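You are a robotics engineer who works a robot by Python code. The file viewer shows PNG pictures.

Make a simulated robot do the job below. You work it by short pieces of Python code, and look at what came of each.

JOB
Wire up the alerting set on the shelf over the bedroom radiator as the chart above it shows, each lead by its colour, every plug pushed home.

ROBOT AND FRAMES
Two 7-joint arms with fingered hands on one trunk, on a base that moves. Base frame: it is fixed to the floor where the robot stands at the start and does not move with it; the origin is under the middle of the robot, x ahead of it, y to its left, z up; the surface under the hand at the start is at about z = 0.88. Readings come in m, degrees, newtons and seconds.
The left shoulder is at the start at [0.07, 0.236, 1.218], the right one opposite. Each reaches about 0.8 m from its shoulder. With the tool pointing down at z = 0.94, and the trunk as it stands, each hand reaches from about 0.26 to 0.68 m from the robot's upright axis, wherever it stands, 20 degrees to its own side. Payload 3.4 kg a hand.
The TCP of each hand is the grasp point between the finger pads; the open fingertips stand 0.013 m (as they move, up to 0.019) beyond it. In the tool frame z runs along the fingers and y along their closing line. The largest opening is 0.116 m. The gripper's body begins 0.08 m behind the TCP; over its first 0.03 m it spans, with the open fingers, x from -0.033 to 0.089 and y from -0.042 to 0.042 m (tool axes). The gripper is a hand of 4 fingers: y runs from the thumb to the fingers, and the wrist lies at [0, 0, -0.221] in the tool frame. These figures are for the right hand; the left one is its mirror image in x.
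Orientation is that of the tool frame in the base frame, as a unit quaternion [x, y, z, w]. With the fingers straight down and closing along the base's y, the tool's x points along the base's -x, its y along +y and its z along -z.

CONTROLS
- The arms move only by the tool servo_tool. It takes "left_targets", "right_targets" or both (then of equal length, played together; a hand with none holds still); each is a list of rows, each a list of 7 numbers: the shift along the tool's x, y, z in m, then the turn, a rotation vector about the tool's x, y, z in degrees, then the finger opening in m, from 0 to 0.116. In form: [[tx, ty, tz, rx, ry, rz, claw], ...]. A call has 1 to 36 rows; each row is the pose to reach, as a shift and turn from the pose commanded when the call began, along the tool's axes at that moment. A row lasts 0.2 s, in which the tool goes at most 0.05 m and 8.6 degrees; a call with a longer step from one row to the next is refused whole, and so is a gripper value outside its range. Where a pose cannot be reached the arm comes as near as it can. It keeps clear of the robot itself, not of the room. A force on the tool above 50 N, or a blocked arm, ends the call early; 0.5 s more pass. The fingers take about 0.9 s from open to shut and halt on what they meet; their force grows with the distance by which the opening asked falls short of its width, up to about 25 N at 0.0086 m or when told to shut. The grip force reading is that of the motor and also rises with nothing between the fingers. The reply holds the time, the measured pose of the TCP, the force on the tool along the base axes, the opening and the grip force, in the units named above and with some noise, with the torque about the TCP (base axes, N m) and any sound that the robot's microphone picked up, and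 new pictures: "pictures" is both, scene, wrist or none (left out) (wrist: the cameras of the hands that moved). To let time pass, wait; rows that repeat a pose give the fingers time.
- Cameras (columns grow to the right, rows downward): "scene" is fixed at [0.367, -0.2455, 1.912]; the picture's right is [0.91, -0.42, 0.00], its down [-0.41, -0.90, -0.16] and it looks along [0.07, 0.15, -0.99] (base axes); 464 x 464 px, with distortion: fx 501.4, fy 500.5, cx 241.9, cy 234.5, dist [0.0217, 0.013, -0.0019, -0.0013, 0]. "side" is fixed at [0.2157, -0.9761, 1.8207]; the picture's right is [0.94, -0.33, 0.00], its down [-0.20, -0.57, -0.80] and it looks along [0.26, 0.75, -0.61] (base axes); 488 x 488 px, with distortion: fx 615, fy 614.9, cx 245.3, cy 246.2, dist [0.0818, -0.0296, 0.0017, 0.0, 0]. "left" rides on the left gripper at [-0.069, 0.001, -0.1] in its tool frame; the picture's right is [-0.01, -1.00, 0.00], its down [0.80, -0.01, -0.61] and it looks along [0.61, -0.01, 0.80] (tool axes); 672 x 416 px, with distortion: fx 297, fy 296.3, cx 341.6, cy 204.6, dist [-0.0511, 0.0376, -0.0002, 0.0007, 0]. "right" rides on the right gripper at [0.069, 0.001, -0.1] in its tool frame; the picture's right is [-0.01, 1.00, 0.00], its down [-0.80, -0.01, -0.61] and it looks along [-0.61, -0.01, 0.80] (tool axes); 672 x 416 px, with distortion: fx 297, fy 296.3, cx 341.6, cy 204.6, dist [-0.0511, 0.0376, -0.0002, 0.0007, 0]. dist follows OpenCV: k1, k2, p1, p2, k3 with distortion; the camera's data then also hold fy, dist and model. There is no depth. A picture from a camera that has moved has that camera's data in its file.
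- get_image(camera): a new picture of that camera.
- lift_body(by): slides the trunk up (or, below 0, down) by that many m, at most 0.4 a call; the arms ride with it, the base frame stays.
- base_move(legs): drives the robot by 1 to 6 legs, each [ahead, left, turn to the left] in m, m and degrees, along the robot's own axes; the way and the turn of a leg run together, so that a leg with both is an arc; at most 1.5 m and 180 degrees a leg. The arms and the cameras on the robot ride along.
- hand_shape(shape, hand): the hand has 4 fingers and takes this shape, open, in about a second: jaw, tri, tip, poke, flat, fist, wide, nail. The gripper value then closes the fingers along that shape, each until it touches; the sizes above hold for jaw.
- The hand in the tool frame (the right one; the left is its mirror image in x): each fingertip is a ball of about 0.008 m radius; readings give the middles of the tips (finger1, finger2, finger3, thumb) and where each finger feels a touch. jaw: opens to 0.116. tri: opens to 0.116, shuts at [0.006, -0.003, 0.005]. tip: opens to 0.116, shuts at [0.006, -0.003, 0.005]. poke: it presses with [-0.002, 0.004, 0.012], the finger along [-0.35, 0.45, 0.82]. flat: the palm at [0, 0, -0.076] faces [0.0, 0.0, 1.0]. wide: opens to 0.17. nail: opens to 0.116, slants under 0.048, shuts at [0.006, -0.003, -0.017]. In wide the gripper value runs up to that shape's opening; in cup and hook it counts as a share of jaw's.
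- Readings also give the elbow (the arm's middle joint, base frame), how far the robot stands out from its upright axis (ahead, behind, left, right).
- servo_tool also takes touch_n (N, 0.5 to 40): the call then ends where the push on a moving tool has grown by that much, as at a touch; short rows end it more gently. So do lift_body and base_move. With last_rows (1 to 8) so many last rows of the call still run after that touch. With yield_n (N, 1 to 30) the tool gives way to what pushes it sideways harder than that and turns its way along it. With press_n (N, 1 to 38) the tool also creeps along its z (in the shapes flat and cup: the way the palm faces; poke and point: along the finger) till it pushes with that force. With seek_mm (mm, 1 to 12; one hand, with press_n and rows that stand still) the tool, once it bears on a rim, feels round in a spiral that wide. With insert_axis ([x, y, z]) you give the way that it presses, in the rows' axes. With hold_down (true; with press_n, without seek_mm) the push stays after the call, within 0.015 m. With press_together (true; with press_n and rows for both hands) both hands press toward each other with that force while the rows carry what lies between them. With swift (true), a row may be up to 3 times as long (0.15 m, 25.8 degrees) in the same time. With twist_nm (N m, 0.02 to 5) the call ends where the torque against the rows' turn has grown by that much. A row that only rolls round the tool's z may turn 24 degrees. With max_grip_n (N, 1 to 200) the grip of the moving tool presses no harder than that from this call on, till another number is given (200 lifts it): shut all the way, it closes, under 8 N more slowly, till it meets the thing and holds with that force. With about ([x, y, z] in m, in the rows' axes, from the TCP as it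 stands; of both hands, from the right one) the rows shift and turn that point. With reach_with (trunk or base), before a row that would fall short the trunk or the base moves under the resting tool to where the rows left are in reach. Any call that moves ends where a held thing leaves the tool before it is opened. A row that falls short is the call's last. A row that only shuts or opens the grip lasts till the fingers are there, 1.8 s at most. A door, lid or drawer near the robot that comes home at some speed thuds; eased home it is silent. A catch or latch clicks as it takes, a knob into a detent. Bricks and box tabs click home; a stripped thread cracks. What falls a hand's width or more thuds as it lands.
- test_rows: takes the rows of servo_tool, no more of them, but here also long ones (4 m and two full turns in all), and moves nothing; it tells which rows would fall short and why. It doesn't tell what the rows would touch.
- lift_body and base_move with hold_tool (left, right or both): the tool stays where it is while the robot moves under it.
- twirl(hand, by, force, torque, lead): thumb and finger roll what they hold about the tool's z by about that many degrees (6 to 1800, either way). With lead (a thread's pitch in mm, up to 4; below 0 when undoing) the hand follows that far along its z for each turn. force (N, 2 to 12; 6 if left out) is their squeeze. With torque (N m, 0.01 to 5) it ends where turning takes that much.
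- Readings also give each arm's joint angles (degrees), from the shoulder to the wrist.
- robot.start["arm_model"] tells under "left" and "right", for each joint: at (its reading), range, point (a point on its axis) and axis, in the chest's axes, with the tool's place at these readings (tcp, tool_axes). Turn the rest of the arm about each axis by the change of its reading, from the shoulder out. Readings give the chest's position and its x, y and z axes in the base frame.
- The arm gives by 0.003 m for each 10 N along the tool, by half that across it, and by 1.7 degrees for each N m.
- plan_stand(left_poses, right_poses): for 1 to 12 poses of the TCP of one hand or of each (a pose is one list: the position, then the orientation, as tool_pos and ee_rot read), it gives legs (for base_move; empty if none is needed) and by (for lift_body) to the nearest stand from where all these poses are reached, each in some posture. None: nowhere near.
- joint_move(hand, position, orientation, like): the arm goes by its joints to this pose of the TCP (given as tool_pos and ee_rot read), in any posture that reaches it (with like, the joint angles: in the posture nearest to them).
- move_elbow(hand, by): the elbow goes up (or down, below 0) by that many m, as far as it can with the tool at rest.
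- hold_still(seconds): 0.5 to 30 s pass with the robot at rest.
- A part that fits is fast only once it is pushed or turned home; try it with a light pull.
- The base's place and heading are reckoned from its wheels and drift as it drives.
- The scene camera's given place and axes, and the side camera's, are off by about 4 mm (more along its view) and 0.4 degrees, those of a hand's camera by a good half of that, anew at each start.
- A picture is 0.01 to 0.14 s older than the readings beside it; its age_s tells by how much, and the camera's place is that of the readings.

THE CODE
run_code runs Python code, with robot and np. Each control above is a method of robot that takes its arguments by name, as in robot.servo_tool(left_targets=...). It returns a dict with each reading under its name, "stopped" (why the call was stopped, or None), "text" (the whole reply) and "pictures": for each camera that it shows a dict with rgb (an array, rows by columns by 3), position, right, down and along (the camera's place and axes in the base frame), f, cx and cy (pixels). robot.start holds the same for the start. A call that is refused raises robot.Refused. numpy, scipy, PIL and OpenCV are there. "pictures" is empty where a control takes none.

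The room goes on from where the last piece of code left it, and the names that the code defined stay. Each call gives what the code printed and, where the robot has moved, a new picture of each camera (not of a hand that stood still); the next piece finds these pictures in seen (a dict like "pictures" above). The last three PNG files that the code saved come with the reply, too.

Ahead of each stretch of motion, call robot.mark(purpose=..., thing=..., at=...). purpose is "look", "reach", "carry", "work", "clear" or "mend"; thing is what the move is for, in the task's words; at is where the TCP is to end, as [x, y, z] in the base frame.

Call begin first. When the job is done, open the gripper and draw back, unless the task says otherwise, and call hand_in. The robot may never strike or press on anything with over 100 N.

Request:
begin()

```text
The code runs in /workdir/runs/start0.
time_s: 0.0
left_tool_pos: [0.4021, 0.0863, 1.1546]
left_ee_rot: [0.0, 1.0, 0.0, -0.001]
left_contact_force: [0.0, 0.6, -0.5]
left_torque: [0.04, 0.0, 0.0]
left_opening: 0.1161
left_grip_force: 0.0
left_shape: jaw
left_fingertips: [[-0.0184, 0.0659, 0.0047], [0.0189, 0.0656, 0.0054], [0.019, -0.066, 0.0049], [-0.0191, -0.0666, 0.0054]]
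left_joint angles: [100.7, 32.4, -73.4, 105.8, -74.6, 108.6, -12.6]
left_elbow: [0.3094, 0.3593, 1.2728]
right_tool_pos: [0.3605, -0.1999, 1.2447]
right_ee_rot: [0.002, 1.0, 0.0, 0.002]
right_contact_force: [0.4, 0.0, 0.1]
right_torque: [-0.02, -0.02, 0.01]
right_opening: 0.1157
right_grip_force: 0.0
right_shape: jaw
right_fingertips: [[0.0187, 0.0663, 0.0051], [-0.0191, 0.066, 0.0045], [-0.0187, -0.0659, 0.005], [0.0189, -0.0654, 0.0053]]
right_joint angles: [-3.8, 145.8, 33.8, 109.3, -30.3, 88.1, 128.5]
right_elbow: [0.1071, -0.3788, 1.4488]
trunk travel left (down, up): [-0.725, 0.215]
robot x, y, heading: [-0.0009, 0.0038, 0.0]
stands out: [0.498, 0.263, 0.425, 0.452]
chest position: [0.002, -0.0007, 1.2185]
chest axes: [[1.0, 0.0, -0.0023], [0.0, 1.0, 0.0003], [0.0023, -0.0003, 1.0]]
at 0 s; pictures: scene, right, left, side
```

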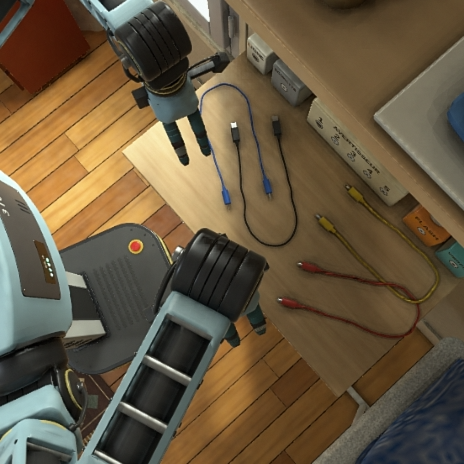

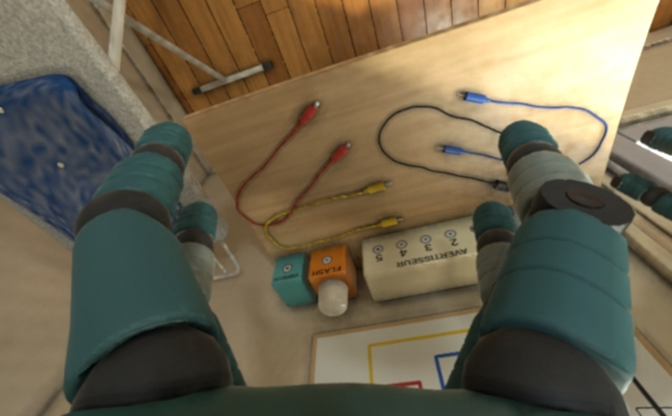

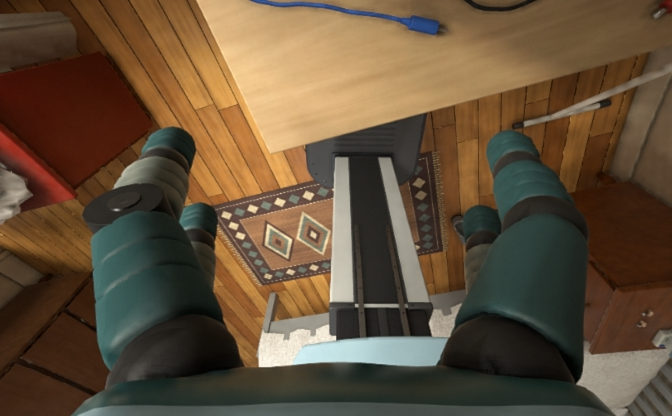

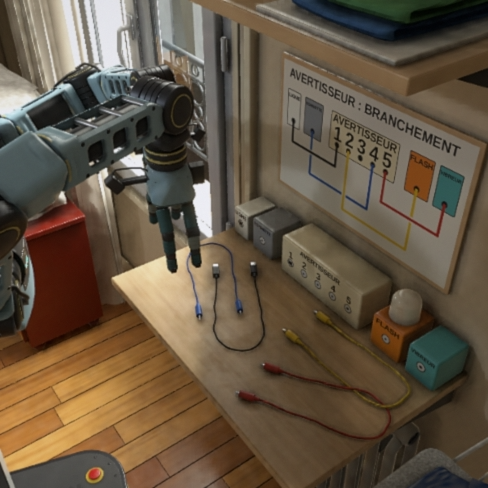

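```python
from PIL import Image
import cv2, os
print(robot.start.keys())
P=robot.start['pictures']
for k,v in P.items():
    print(k,{a:(b if a!='rgb' else b.shape) for a,b in v.items()})
print(robot.start['arm_model'])
def crop(rgb,box,s,name):
    im=Image.fromarray(rgb).crop(box)
    im=im.resize((int(im.width*s),int(im.height*s)),Image.BICUBIC); im.save(name)
crop(P['side']['rgb'],(260,40,488,300),4.5,'a.png')
crop(P['side']['rgb'],(170,180,488,460),4,'b.png')
crop(P['scene']['rgb'],(170,20,464,360),3.5,'c.png')
```

```text
dict_keys(['stopped', 'text', 'time_s', 'left_tool_pos', 'left_ee_rot', 'left_contact_force', 'left_torque', 'left_opening', 'left_grip_force', 'left_shape', 'left_fingertips', 'left_joint angles', 'left_elbow', 'right_tool_pos', 'right_ee_rot', 'right_contact_force', 'right_torque', 'right_opening', 'right_grip_force', 'right_shape', 'right_fingertips', 'right_joint angles', 'right_elbow', 'trunk travel left (down, up)', 'robot x, y, heading', 'stands out', 'chest position', 'chest axes', 'pictures', 'arm_model'])
scene {'position': array([ 0.367 , -0.2455,  1.912 ]), 'right': array([ 0.9078, -0.4194,  0.    ]), 'down': array([-0.4139, -0.8958, -0.1622]), 'along': array([ 0.068 ,  0.1472, -0.9868]), 'f': 501.4, 'cx': 241.9, 'cy': 234.5, 'fy': 500.5, 'dist': array([ 0.0217,  0.013 , -0.0019, -0.0013,  0.    ]), 'model': 'radial', 'age_s': 0.116, 'rgb': (464, 464, 3)}
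right {'position': array([ 0.2901, -0.1983,  1.3446]), 'right': array([ 9.800e-03,  9.999e-01, -9.000e-04]), 'down': array([ 0.794 , -0.0072,  0.608 ]), 'along': array([ 0.608 , -0.0067, -0.7939]), 'f': 297.0, 'cx': 341.6, 'cy': 204.6, 'fy': 296.3, 'dist': array([-0.0511,  0.0376, -0.0002,  0.0007,  0.    ]), 'model': 'radial', 'age_s': 0.098, 'rgb': (416, 672, 3)}
left {'position': array([0.471, 0.086, 1.253]), 'right': array([ 1.08e-02, -1.00e+00,  4.00e-04]), 'down': array([-0.7938, -0.0084,  0.6082]), 'along': array([-0.6082, -0.0068, -0.7938]), 'f': 297.0, 'cx': 341.6, 'cy': 204.6, 'fy': 296.3, 'dist': array([-0.0511,  0.0376, -0.0002,  0.0007,  0.    ]), 'model': 'radial', 'age_s': 0.115, 'rgb': (416, 672, 3)}
side {'position': array([ 0.2157, -0.9761,  1.8207]), 'right': array([ 0.9444, -0.3287,  0.    ]), 'down': array([-0.199 , -0.5717, -0.796 ]), 'along': array([ 0.2617,  0.7517, -0.6053]), 'f': 615.0, 'cx': 245.3, 'cy': 246.2, 'fy': 614.9, 'dist': array([ 0.0818, -0.0296,  0.0017,  0.    ,  0.    ]), 'model': 'radial', 'age_s': 0.104, 'rgb': (488, 488, 3)}
{'left': {'at': [100.68, 32.37, -73.37, 105.83, -74.58, 108.61, -12.64], 'range': [[-66.0, 170.0], [-23.0, 147.0], [-147.0, 147.0], [2.0, 144.0], [-164.0, 164.0], [-115.0, 115.0], [-172.0, 172.0]], 'point': [[0.0672, 0.1695, 0.0002], [0.0672, 0.2364, 0.0002], [0.1353, 0.2804, 0.0132], [0.3071, 0.3597, 0.0543], [0.3536, 0.2783, 0.0927], [0.3962, 0.0875, 0.1587], [0.3964, 0.0875, 0.1037]], 'axis': [[0.0, -1.0, 0.0003], [-0.1875, 0.0003, 0.9823], [-0.8296, -0.5354, -0.1582], [0.3301, -0.2419, -0.9124], [-0.2068, 0.9246, -0.32], [0.9756, 0.2194, 0.0033], [-0.0034, 0.0002, 1.0]], 'slides': [False, False, False, False, False, False, False], 'tcp': [0.397, 0.0875, -0.0627], 'tool_axes': [[-1.0, -0.0006, -0.0034], [-0.0006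, 1.0, -0.0002], [0.0034, -0.0002, -1.0]]}, 'right': {'at': [-3.8, 145.78, 33.82, 109.27, -30.29, 88.13, 128.51], 'range': [[-66.0, 170.0], [-23.0, 147.0], [-147.0, 147.0], [2.0, 144.0], [-164.0, 164.0], [-115.0, 115.0], [-172.0, 172.0]], 'point': [[0.0672, -0.1688, 0.0003], [0.0672, -0.2357, 0.0003], [0.0716, -0.2819, 0.068], [0.1061, -0.3763, 0.2335], [0.1917, -0.3269, 0.2556], [0.3535, -0.1989, 0.2498], [0.3538, -0.1989, 0.1948]], 'axis': [[0.0, -1.0, 0.0003], [-0.9979, 0.0, 0.0641], [0.053, -0.5621, 0.8254], [-0.5256, 0.6871, 0.5017], [0.784, 0.6201, -0.0279], [-0.6204, 0.7843, -0.0029], [0.0054, 0.0006, -1.0]], 'slides': [False, False, False, False, False, False, False], 'tcp': [0.3547, -0.1988, 0.0284], 'tool_axes': [[-1.0, 0.0028, -0.0054], [0.0028, 1.0, 0.0006], [0.0054, 0.0006, -1.0]]}}
at 0 s; pictures: a.png, b.png, c.png
```

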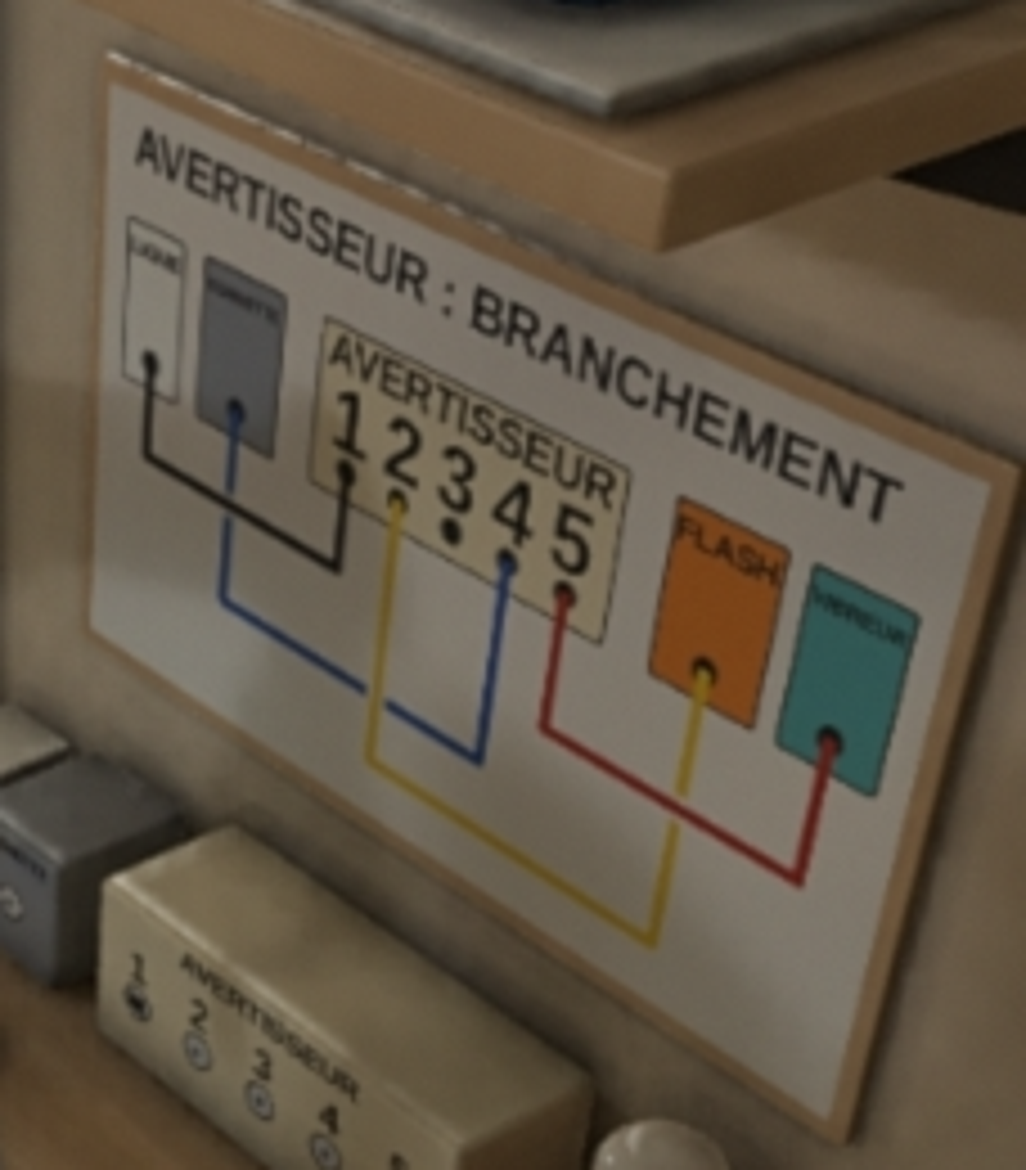

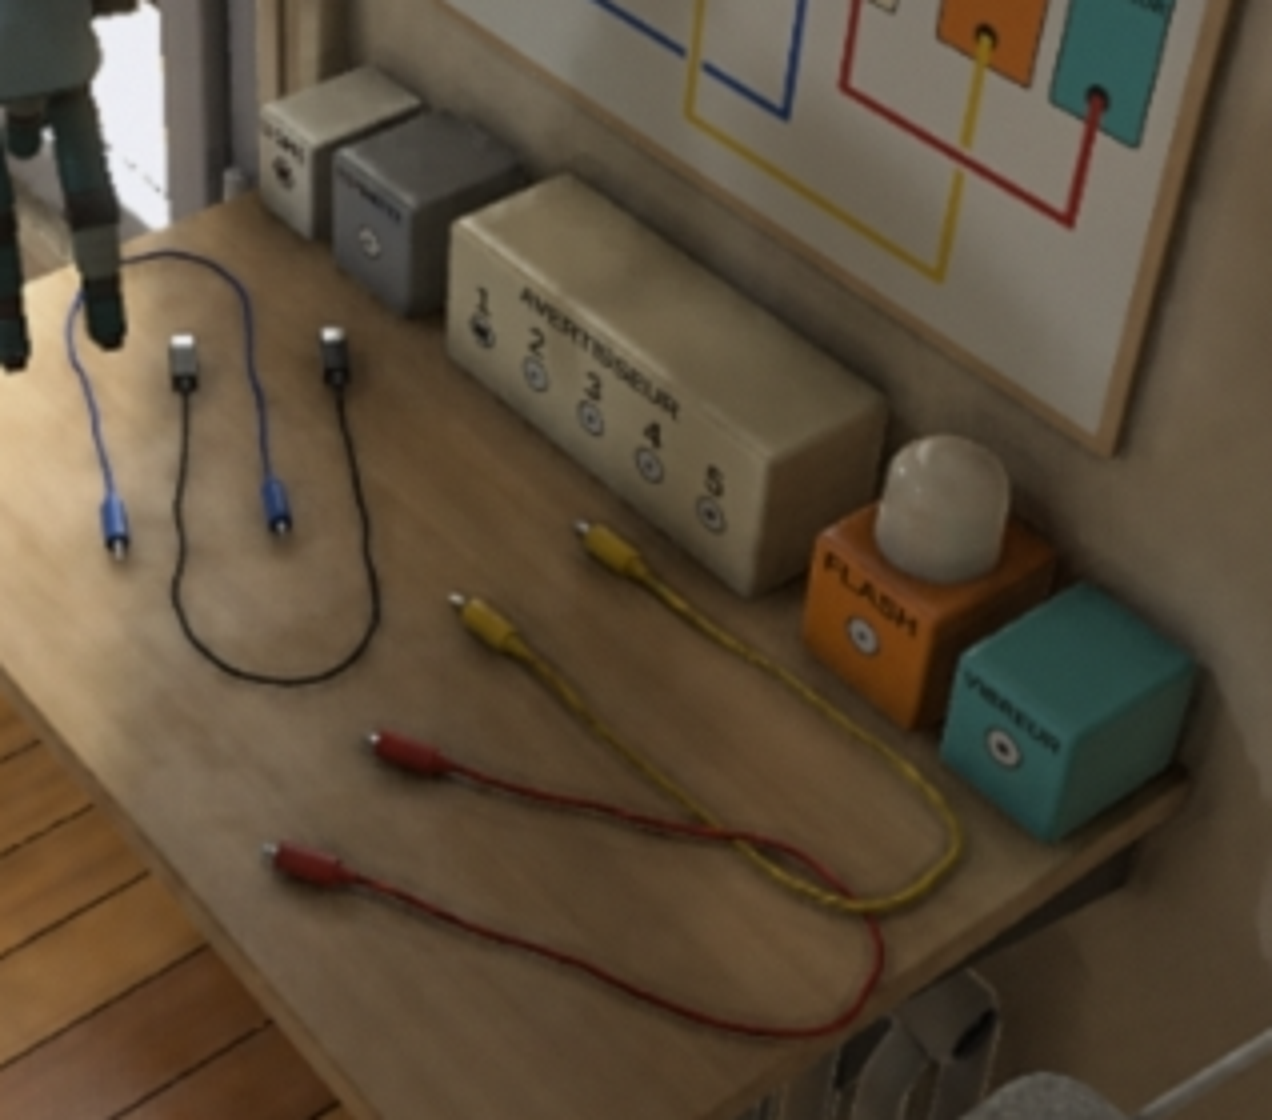

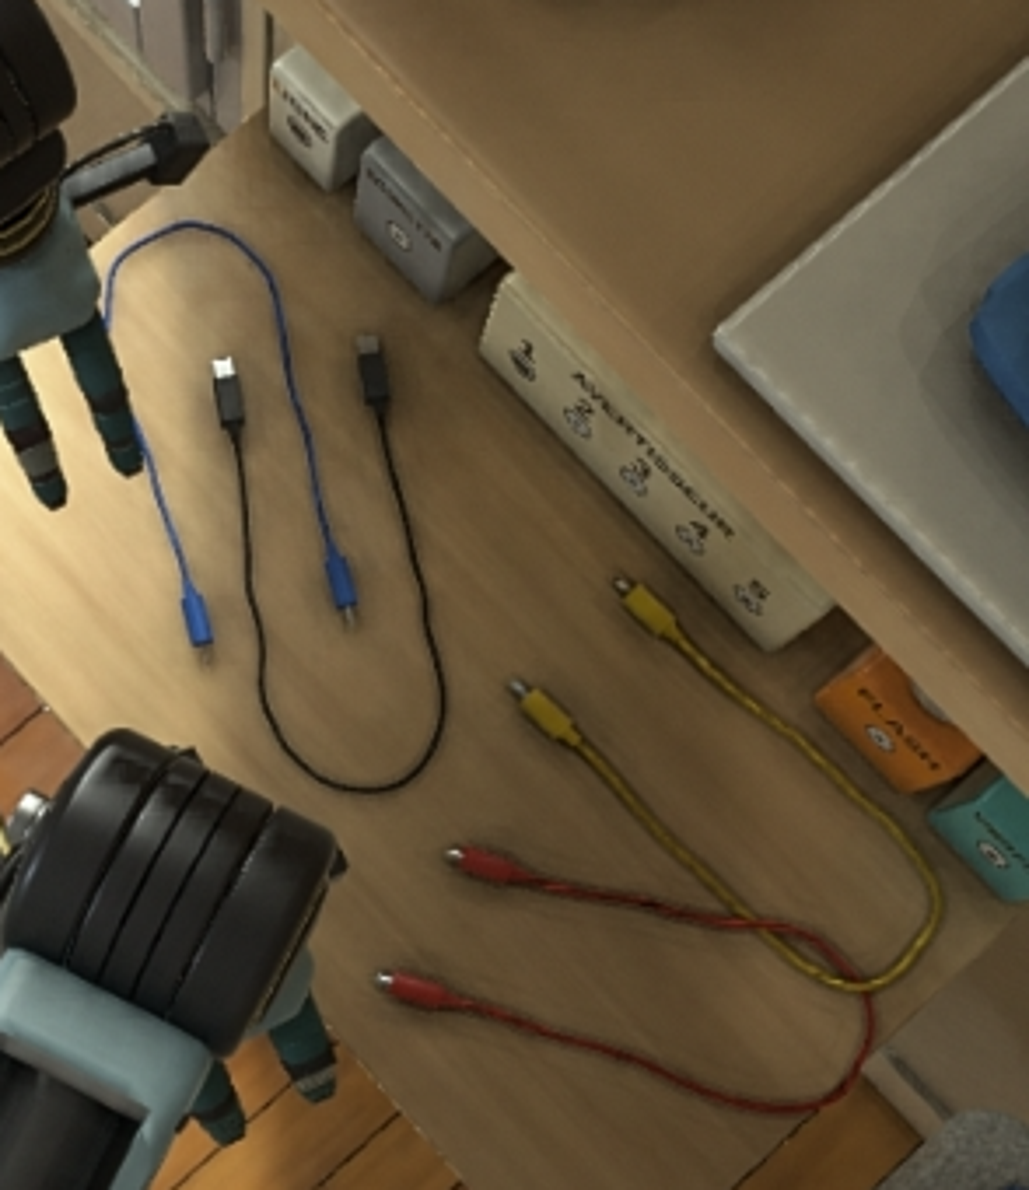

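```python
from scipy.spatial.transform import Rotation as Rot, Slerp
np.set_printoptions(precision=4,suppress=True,linewidth=160)
def avg(cam,n=8):
    L=[robot.get_image(camera=cam) for i in range(n)]
    ps=[l['pictures'][cam] for l in L]
    p=dict(ps[-1]); p['rgb']=np.clip(np.mean([q['rgb'].astype(float) for q in ps],0)+.5,0,255).astype(np.uint8)
    for k in ['position','right','down','along']: p[k]=np.mean([q[k] for q in ps],0)
    return p
def Kof(p): return np.array([[p['f'],0,p['cx']],[0,p['fy'],p['cy']],[0,0,1.]])
def Rof(p):
    R=np.array([p['right'],p['down'],p['along']]); u,s,v=np.linalg.svd(R); return u@v
def ray(p,uv):
    n=cv2.undistortPointsIter(np.array([[uv]],float),Kof(p),np.array(p['dist'],float),None,None,(3,50,1e-9))[0,0]
    d=Rof(p).T@np.array([n[0],n[1],1]); return d/np.linalg.norm(d)
def proj(p,X):
    X=np.atleast_2d(np.array(X,float)); c=(X-p['position'])@Rof(p).T
    return cv2.projectPoints(c,np.zeros(3),np.zeros(3),Kof(p),np.array(p['dist'],float))[0][:,0]
def onz(p,uv,z):
    d=ray(p,uv); return p['position']+d*(z-p['position'][2])/d[2]
def tri(obs):
    A=np.zeros((3,3));b=np.zeros(3)
    for p,uv in obs:
        d=ray(p,uv);M=np.eye(3)-np.outer(d,d);A+=M;b+=M@p['position']
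    X=np.linalg.solve(A,b)
    return X,[np.round(proj(p,X)[0]-np.array(uv),1) for p,uv in obs]
def zoom(p,box,s,name,gain=1.0,step=10,pts=None):
    from PIL import ImageDraw
    rgb=p['rgb'] if isinstance(p,dict) else p
    rgb=np.clip(255*(rgb/255.)**(1/gain),0,255).astype(np.uint8)
    im=Image.fromarray(rgb).crop(box); im=im.resize((int(im.width*s),int(im.height*s)),Image.BICUBIC)
    d=ImageDraw.Draw(im)
    if step:
        for x in range((box[0]//step+1)*step,box[2],step):
            X=(x-box[0]+.5)*s; d.line([(X,0),(X,8)],fill=(255,255,0)); d.text((X+2,8),str(x),fill=(255,255,0))
        for y in range((box[1]//step+1)*step,box[3],step):
            Y=(y-box[1]+.5)*s; d.line([(0,Y),(8,Y)],fill=(255,255,0)); d.text((10,Y-5),str(y),fill=(255,255,0))
    if pts is not None:
        for u,v in pts:
            X=(u-box[0]+.5)*s;Y=(v-box[1]+.5)*s
            d.line([(X-4,Y),(X+4,Y)],fill=(255,0,255));d.line([(X,Y-4),(X,Y+4)],fill=(255,0,255))
    if name: im.save(name)
    return im
r=robot.get_image(camera='scene'); print(r.keys()); print(r['text'])
S0=avg('scene');D0=avg('side');R0=avg('right');L0=avg('left')
zoom(S0,(210,20,360,170),8,'a.png',1.4)
zoom(D0,(190,190,340,340),8,'b.png',1.4)
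zoom(R0,(220,70,540,330),4,'c.png',1.2,20)
```

```text
dict_keys(['stopped', 'text', 'taken', 'pictures'])
taken
at 0 s; pictures: a.png, b.png, c.png
```

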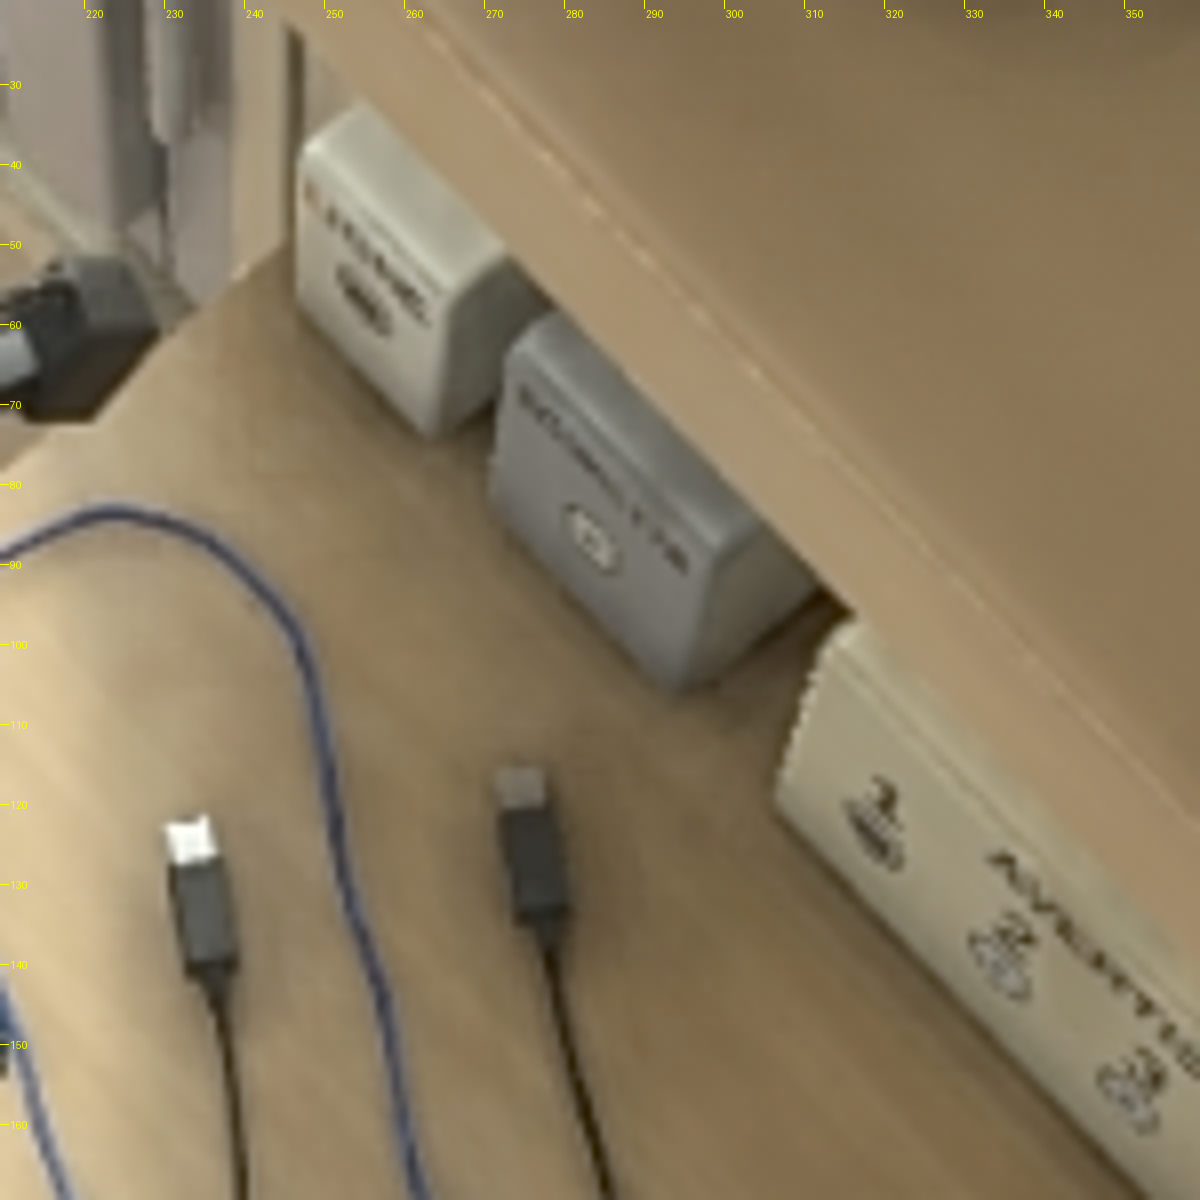

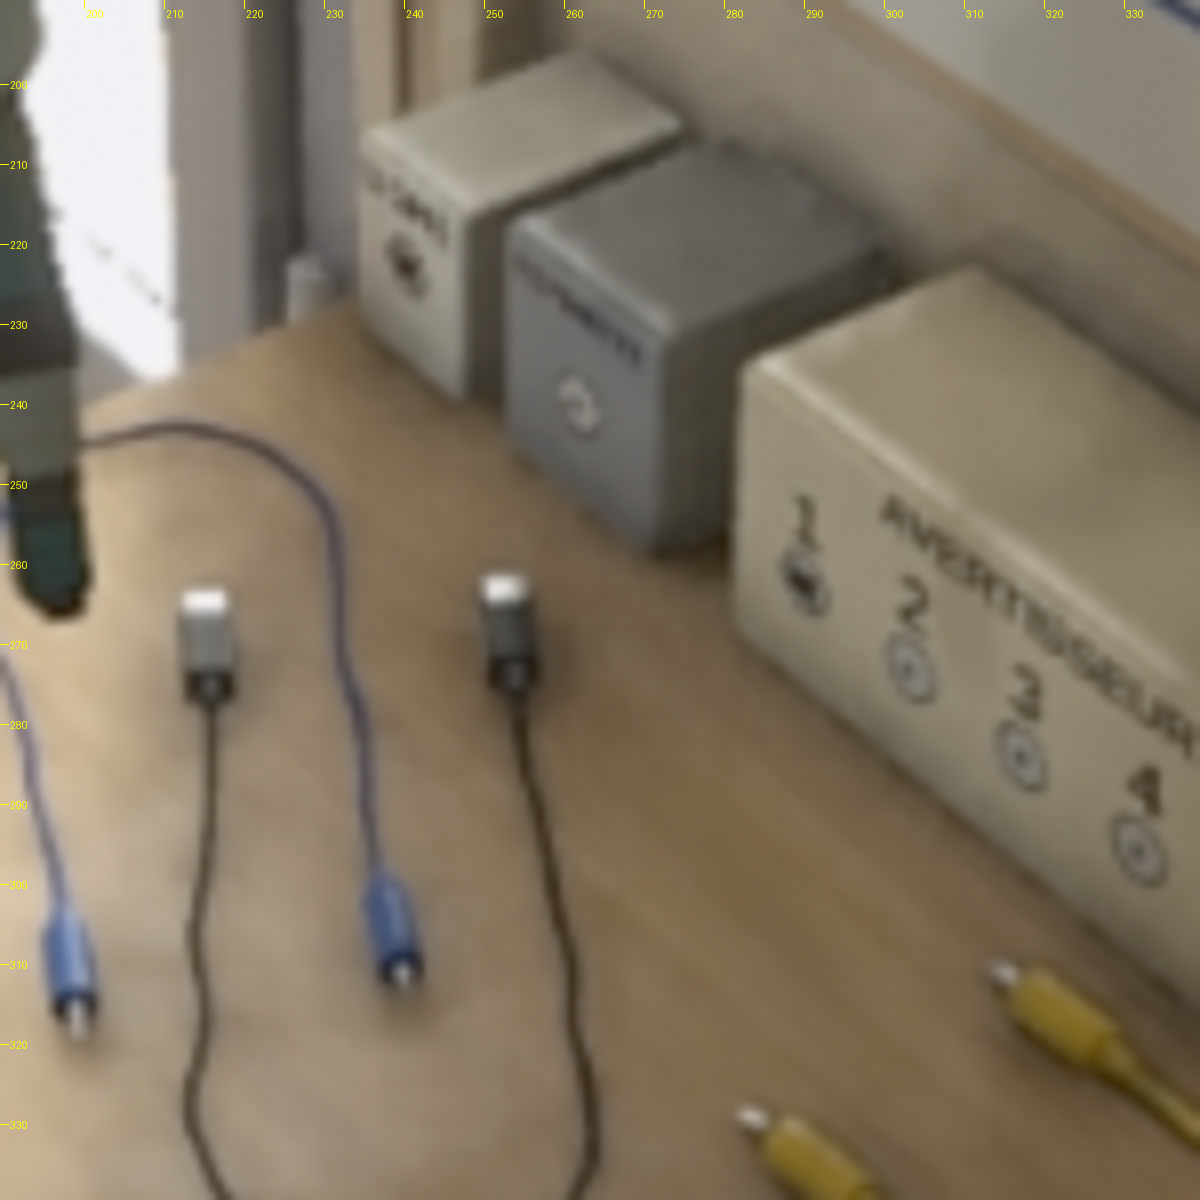

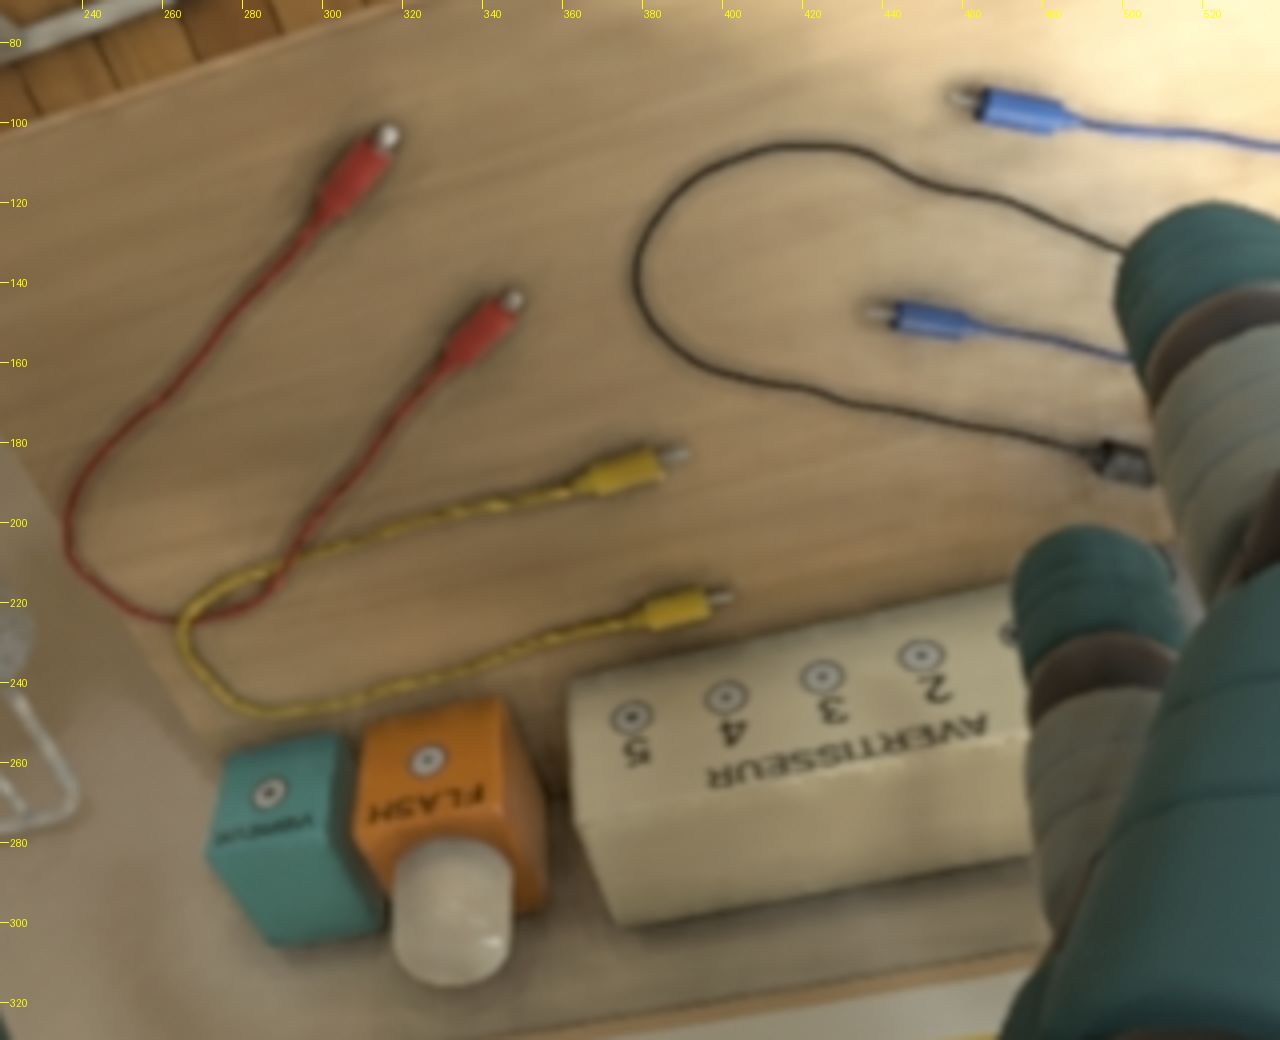

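```python
zoom(S0,(300,130,464,290),7.5,'a.png',1.4)
zoom(D0,(300,280,470,440),7.5,'b.png',1.4)
zoom(S0,(200,160,360,320),7.5,'c.png',1.4)
```

```text
at 0 s; pictures: a.png, b.png, c.png
```

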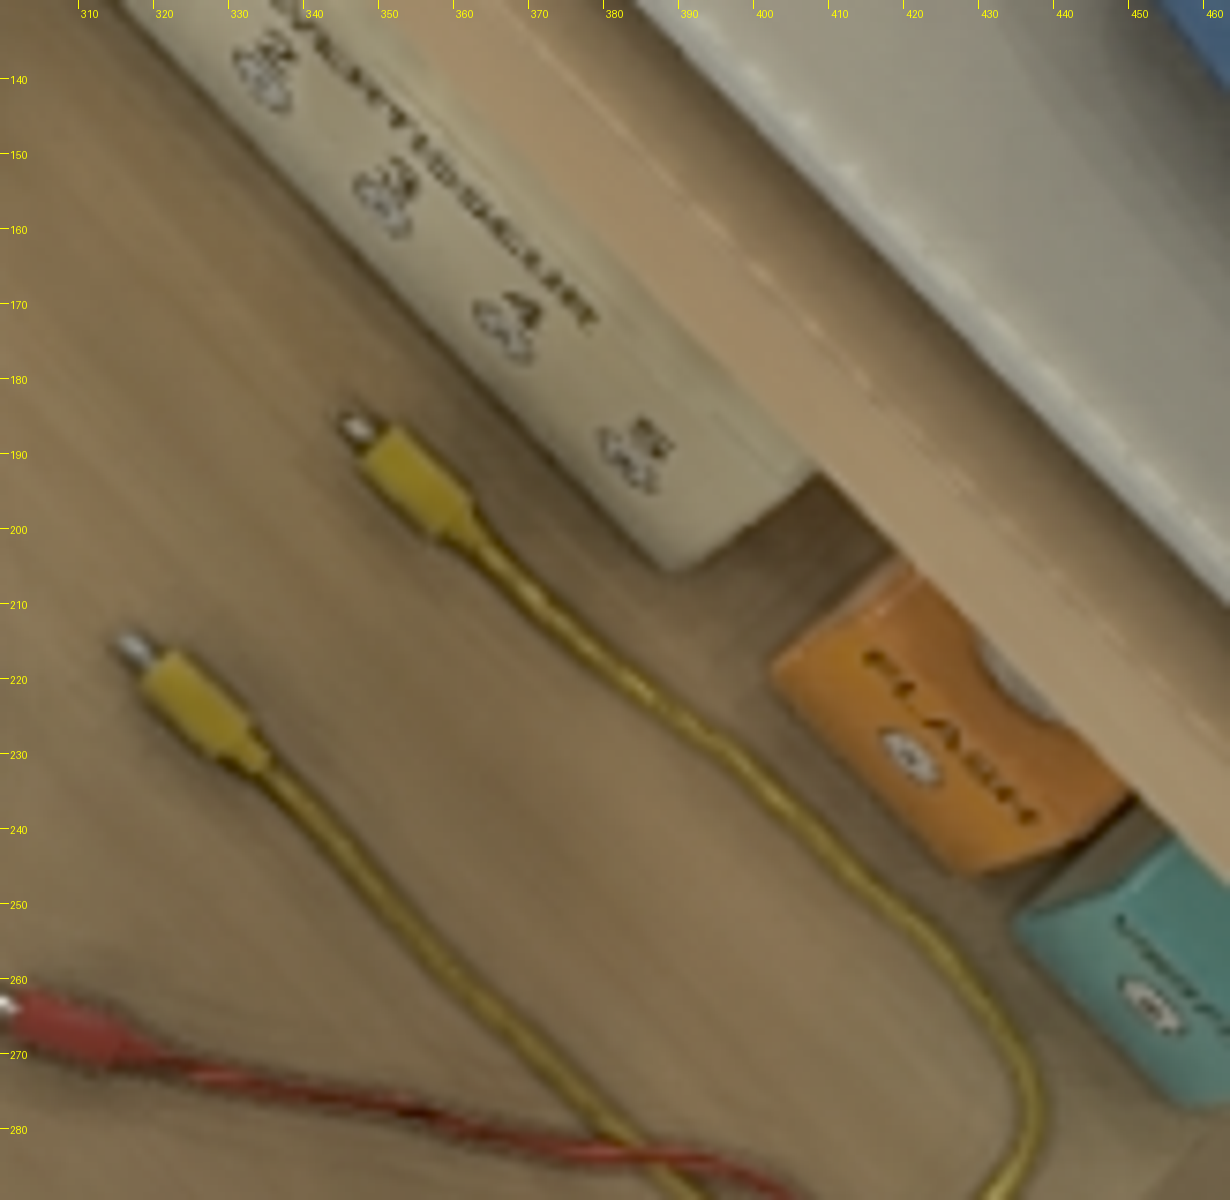

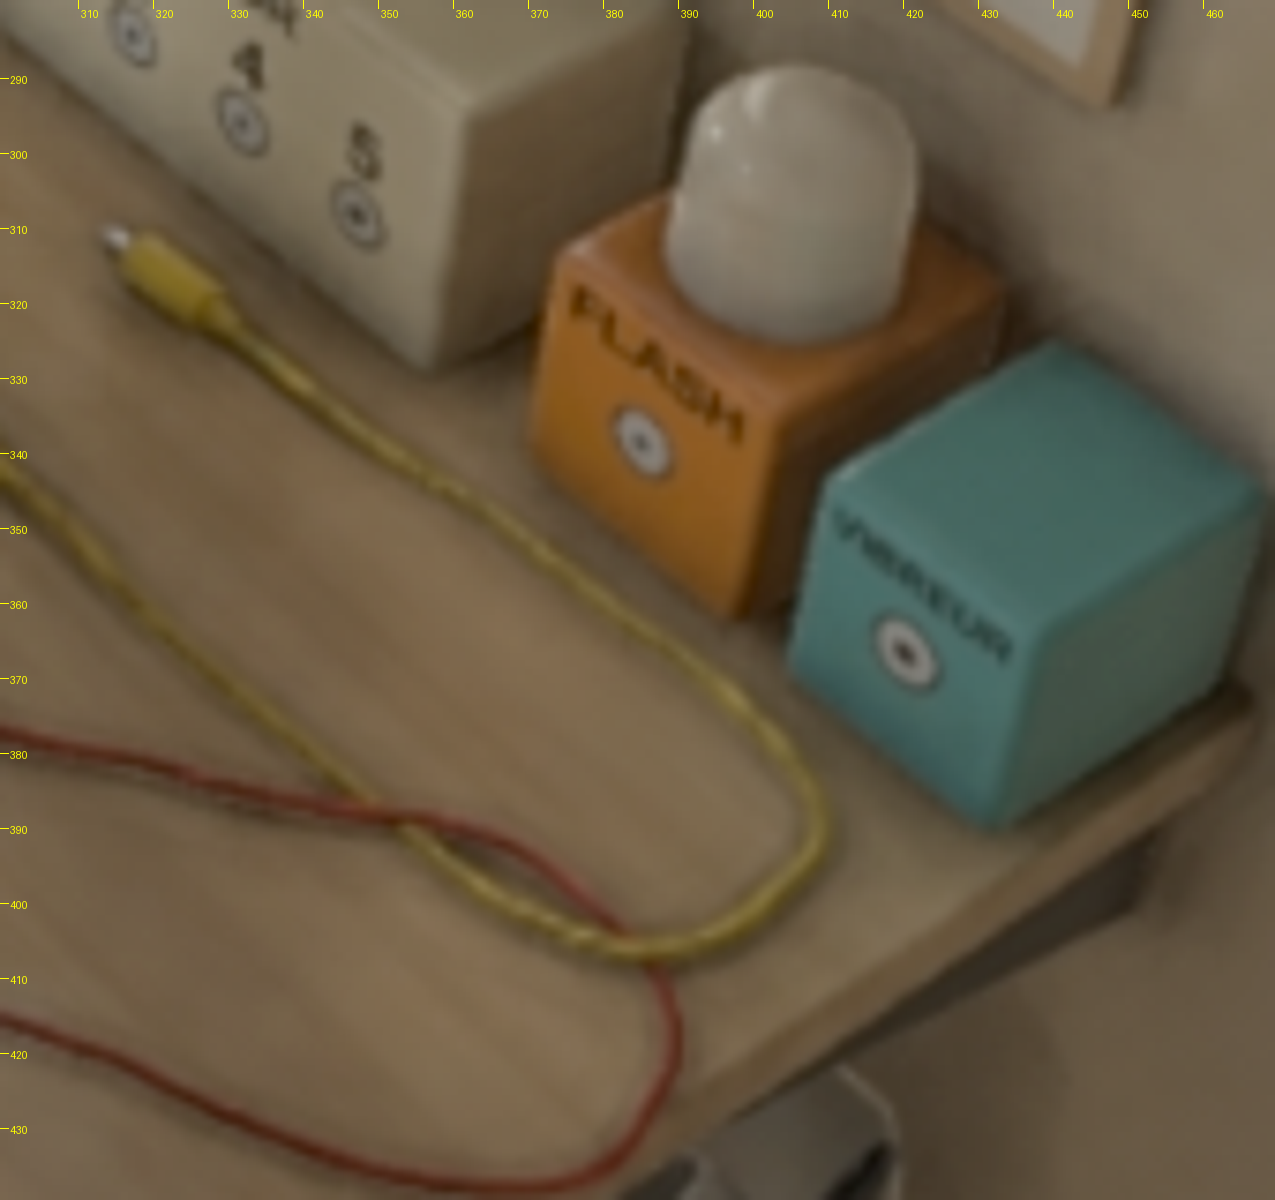

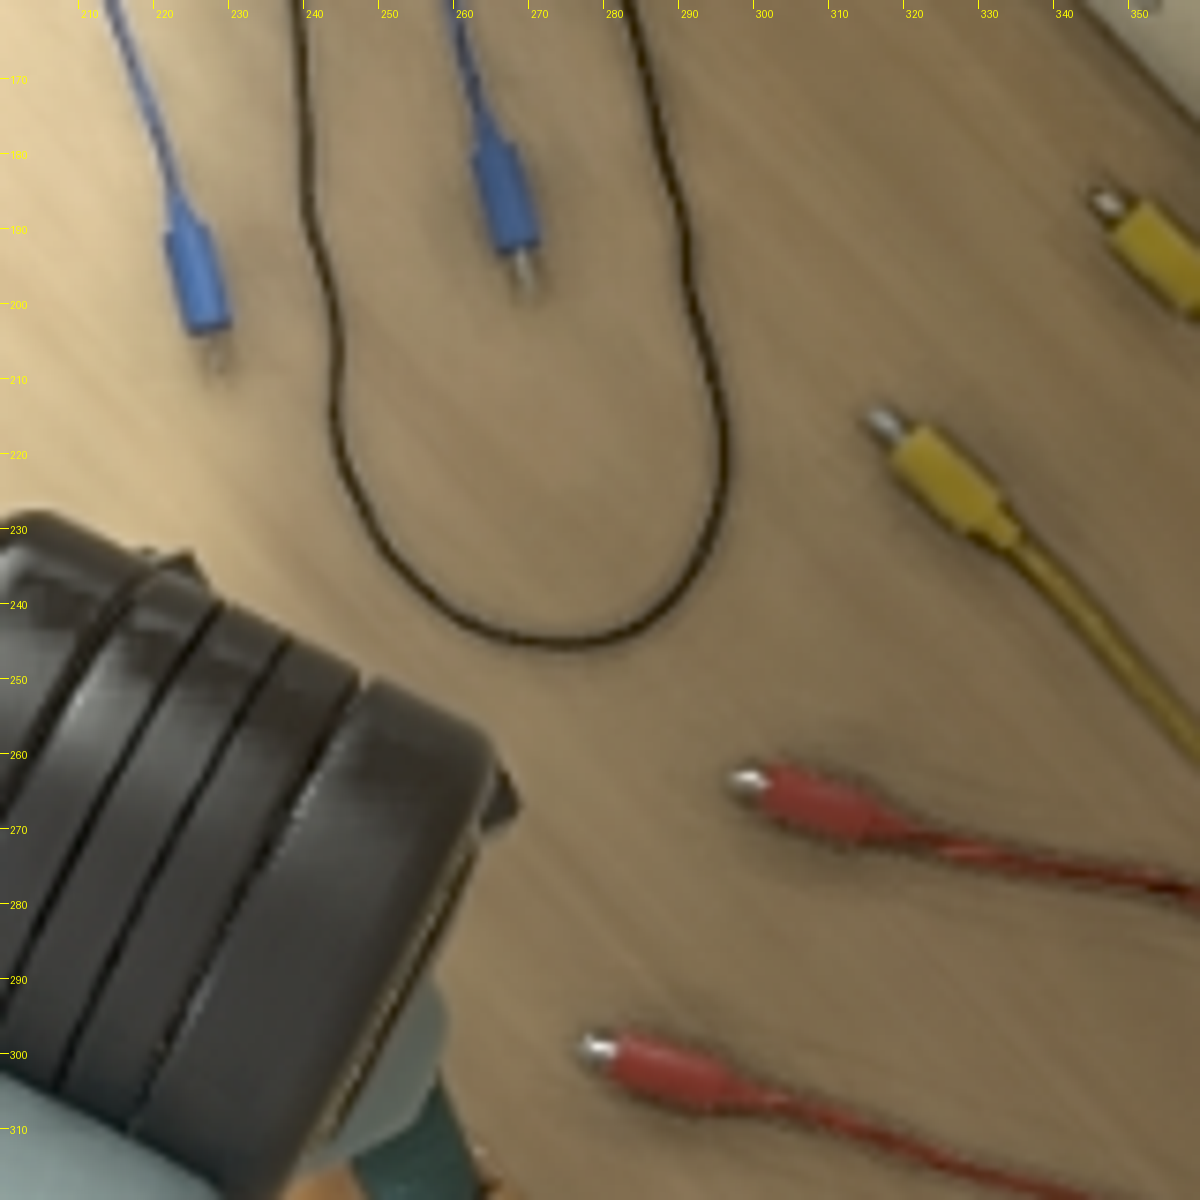

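```python
def px(box,s,X,Y): return (box[0]+X/s-.5, box[1]+Y/s-.5)
sa=lambda X,Y:px((210,20),8,X,Y); sb=lambda X,Y:px((300,130),7.5,X,Y); sc=lambda X,Y:px((200,160),7.5,X,Y)
da=lambda X,Y:px((190,190),8,X,Y); db=lambda X,Y:px((300,280),7.5,X,Y); dd=lambda X,Y:px((170,180),4,X,Y)
ra=lambda X,Y:px((220,70),4,X,Y)
OBS={
'LIGNE':[(S0,sa(363,300)),(D0,da(406,266))],
'SON':[(S0,sa(591,540)),(D0,da(578,405))],
'1':[(S0,sa(876,838)),(D0,da(803,581))],
'2':[(S0,sa(1000,965)),(D0,da(911,667)),(R0,ra(921,656))],
'3':[(S0,sa(1128,1098)),(D0,da(1022,757)),(R0,ra(822,677))],
'4':[(S0,sb(504,330)),(D0,da(1139,850)),(R0,ra(726,697))],
'5':[(S0,sb(628,460)),(D0,db(357,214)),(R0,ra(632,717))],
'FLASH':[(S0,sb(910,757)),(D0,db(642,443)),(R0,ra(427,760))],
'VIB':[(S0,sb(1151,1006)),(D0,db(905,652)),(R0,ra(269,793))],
'y1':[(S0,sb(416,484)),(D0,da(1062,1020)),(R0,ra(677,609))],
'y2':[(S0,sb(196,704)),(D0,dd(488,623)),(R0,ra(626,471))],
'r1':[(S0,sc(818,803)),(D0,dd(404,750)),(R0,ra(482,330))],
'r2':[(S0,sc(668,1072)),(D0,dd(304,864)),(R0,ra(354,177))],
'b1':[(S0,sc(505,198)),(D0,da(393,927)),(R0,ra(930,320))],
'b2':[(S0,sc(198,280)),(D0,da(70,966)),(R0,ra(1020,110))],
'k1':[(S0,sa(534,863)),(D0,da(510,634))],
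'k2':[(S0,sa(204,915)),(D0,da(208,652))],
}
W={}
for k,o in OBS.items():
    X,e=tri(o); W[k]=X; print(k,X,e, tri(o[:2])[0])
```

```text
LIGNE [0.6218 0.2354 0.9233] [array([ 0.9, -0.2]), array([-0.8,  0.1])] [0.6218 0.2354 0.9233]
SON [0.6481 0.1502 0.9218] [array([ 1. , -0.3]), array([-0.9,  0.2])] [0.6481 0.1502 0.9218]
1 [0.6786 0.0443 0.925 ] [array([ 0.9, -0.3]), array([-0.8,  0.2])] [0.6786 0.0443 0.925 ]
2 [0.6952 0.007  0.9157] [array([-0.1, -2.1]), array([-1.6,  0.7]), array([-2.4,  0.9])] [0.6935 0.0007 0.9226]
3 [ 0.7093 -0.0392  0.9152] [array([-0.1, -2. ]), array([-1.4,  0.8]), array([-2. ,  0.9])] [ 0.7074 -0.0449  0.9221]
4 [ 0.7235 -0.0853  0.9148] [array([-0. , -1.9]), array([-1.4,  1. ]), array([-1.7,  0.9])] [ 0.7214 -0.0905  0.922 ]
5 [ 0.7371 -0.1322  0.9153] [array([-0.1, -1.9]), array([-1.2,  1.1]), array([-1.6,  1. ])] [ 0.7347 -0.1371  0.9228]
FLASH [ 0.7681 -0.2381  0.9158] [array([ 0.3, -1.5]), array([-1.3,  1.2]), array([-1. ,  0.9])] [ 0.7659 -0.2412  0.922 ]
VIB [ 0.7938 -0.325   0.9164] [array([ 0.5, -1.2]), array([-1.4,  1.4]), array([-0.6,  0.9])] [ 0.792  -0.3268  0.9219]
y1 [ 0.6919 -0.1094  0.8826] [array([-0.2, -2. ]), array([-1.3,  1. ]), array([-1.8,  1. ])] [ 0.6899 -0.1148  0.8905]
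y2 [ 0.6067 -0.1402  0.8837] [array([-0.6, -1.7]), array([-1.3,  1.3]), array([-1.6,  1.8])] [ 0.6057 -0.1451  0.8922]
r1 [ 0.5339 -0.2066  0.8826] [array([-1. , -1.6]), array([-1.3,  1.5]), array([-1.5,  2.5])] [ 0.5339 -0.2109  0.8912]
r2 [ 0.4645 -0.2563  0.8827] [array([-1. , -1.2]), array([-1.1,  1.2]), array([-1.2,  2.4])] [ 0.4651 -0.2593  0.8892]
b1 [ 0.5297 -0.0153  0.8839] [array([-0.7, -1.9]), array([-2. ,  0.9]), array([-2.9,  2.5])] [ 0.5301 -0.0218  0.8919]
b2 [ 0.4402 -0.0009  0.8854] [array([-1.2, -1.8]), array([-2.2,  0.5]), array([-4.1,  3.6])] [ 0.4421 -0.0072  0.8917]
k1 [0.6029 0.0855 0.8937] [array([ 1. , -0.3]), array([-0.9,  0.2])] [0.6029 0.0855 0.8937]
k2 [0.5171 0.1101 0.8911] [array([ 0.8, -0.2]), array([-0.8,  0.1])] [0.5171 0.1101 0.8911]
at 0 s; pictures: none, as the robot has not moved
```

```python
zoom(S0,(0,0,464,464),2.6,'a.png',1.5,20)
zoom(D0,(0,0,488,488),2.5,'b.png',1.5,20)
im=Image.new('RGB',(1344,1664))
im.paste(zoom(R0,(0,0,672,416),2,None,1.3,40),(0,0)); im.paste(zoom(L0,(0,0,672,416),2,None,1.3,40),(0,832)); im.save('c.png')
```

```text
at 0 s; pictures: a.png, b.png, c.png
```

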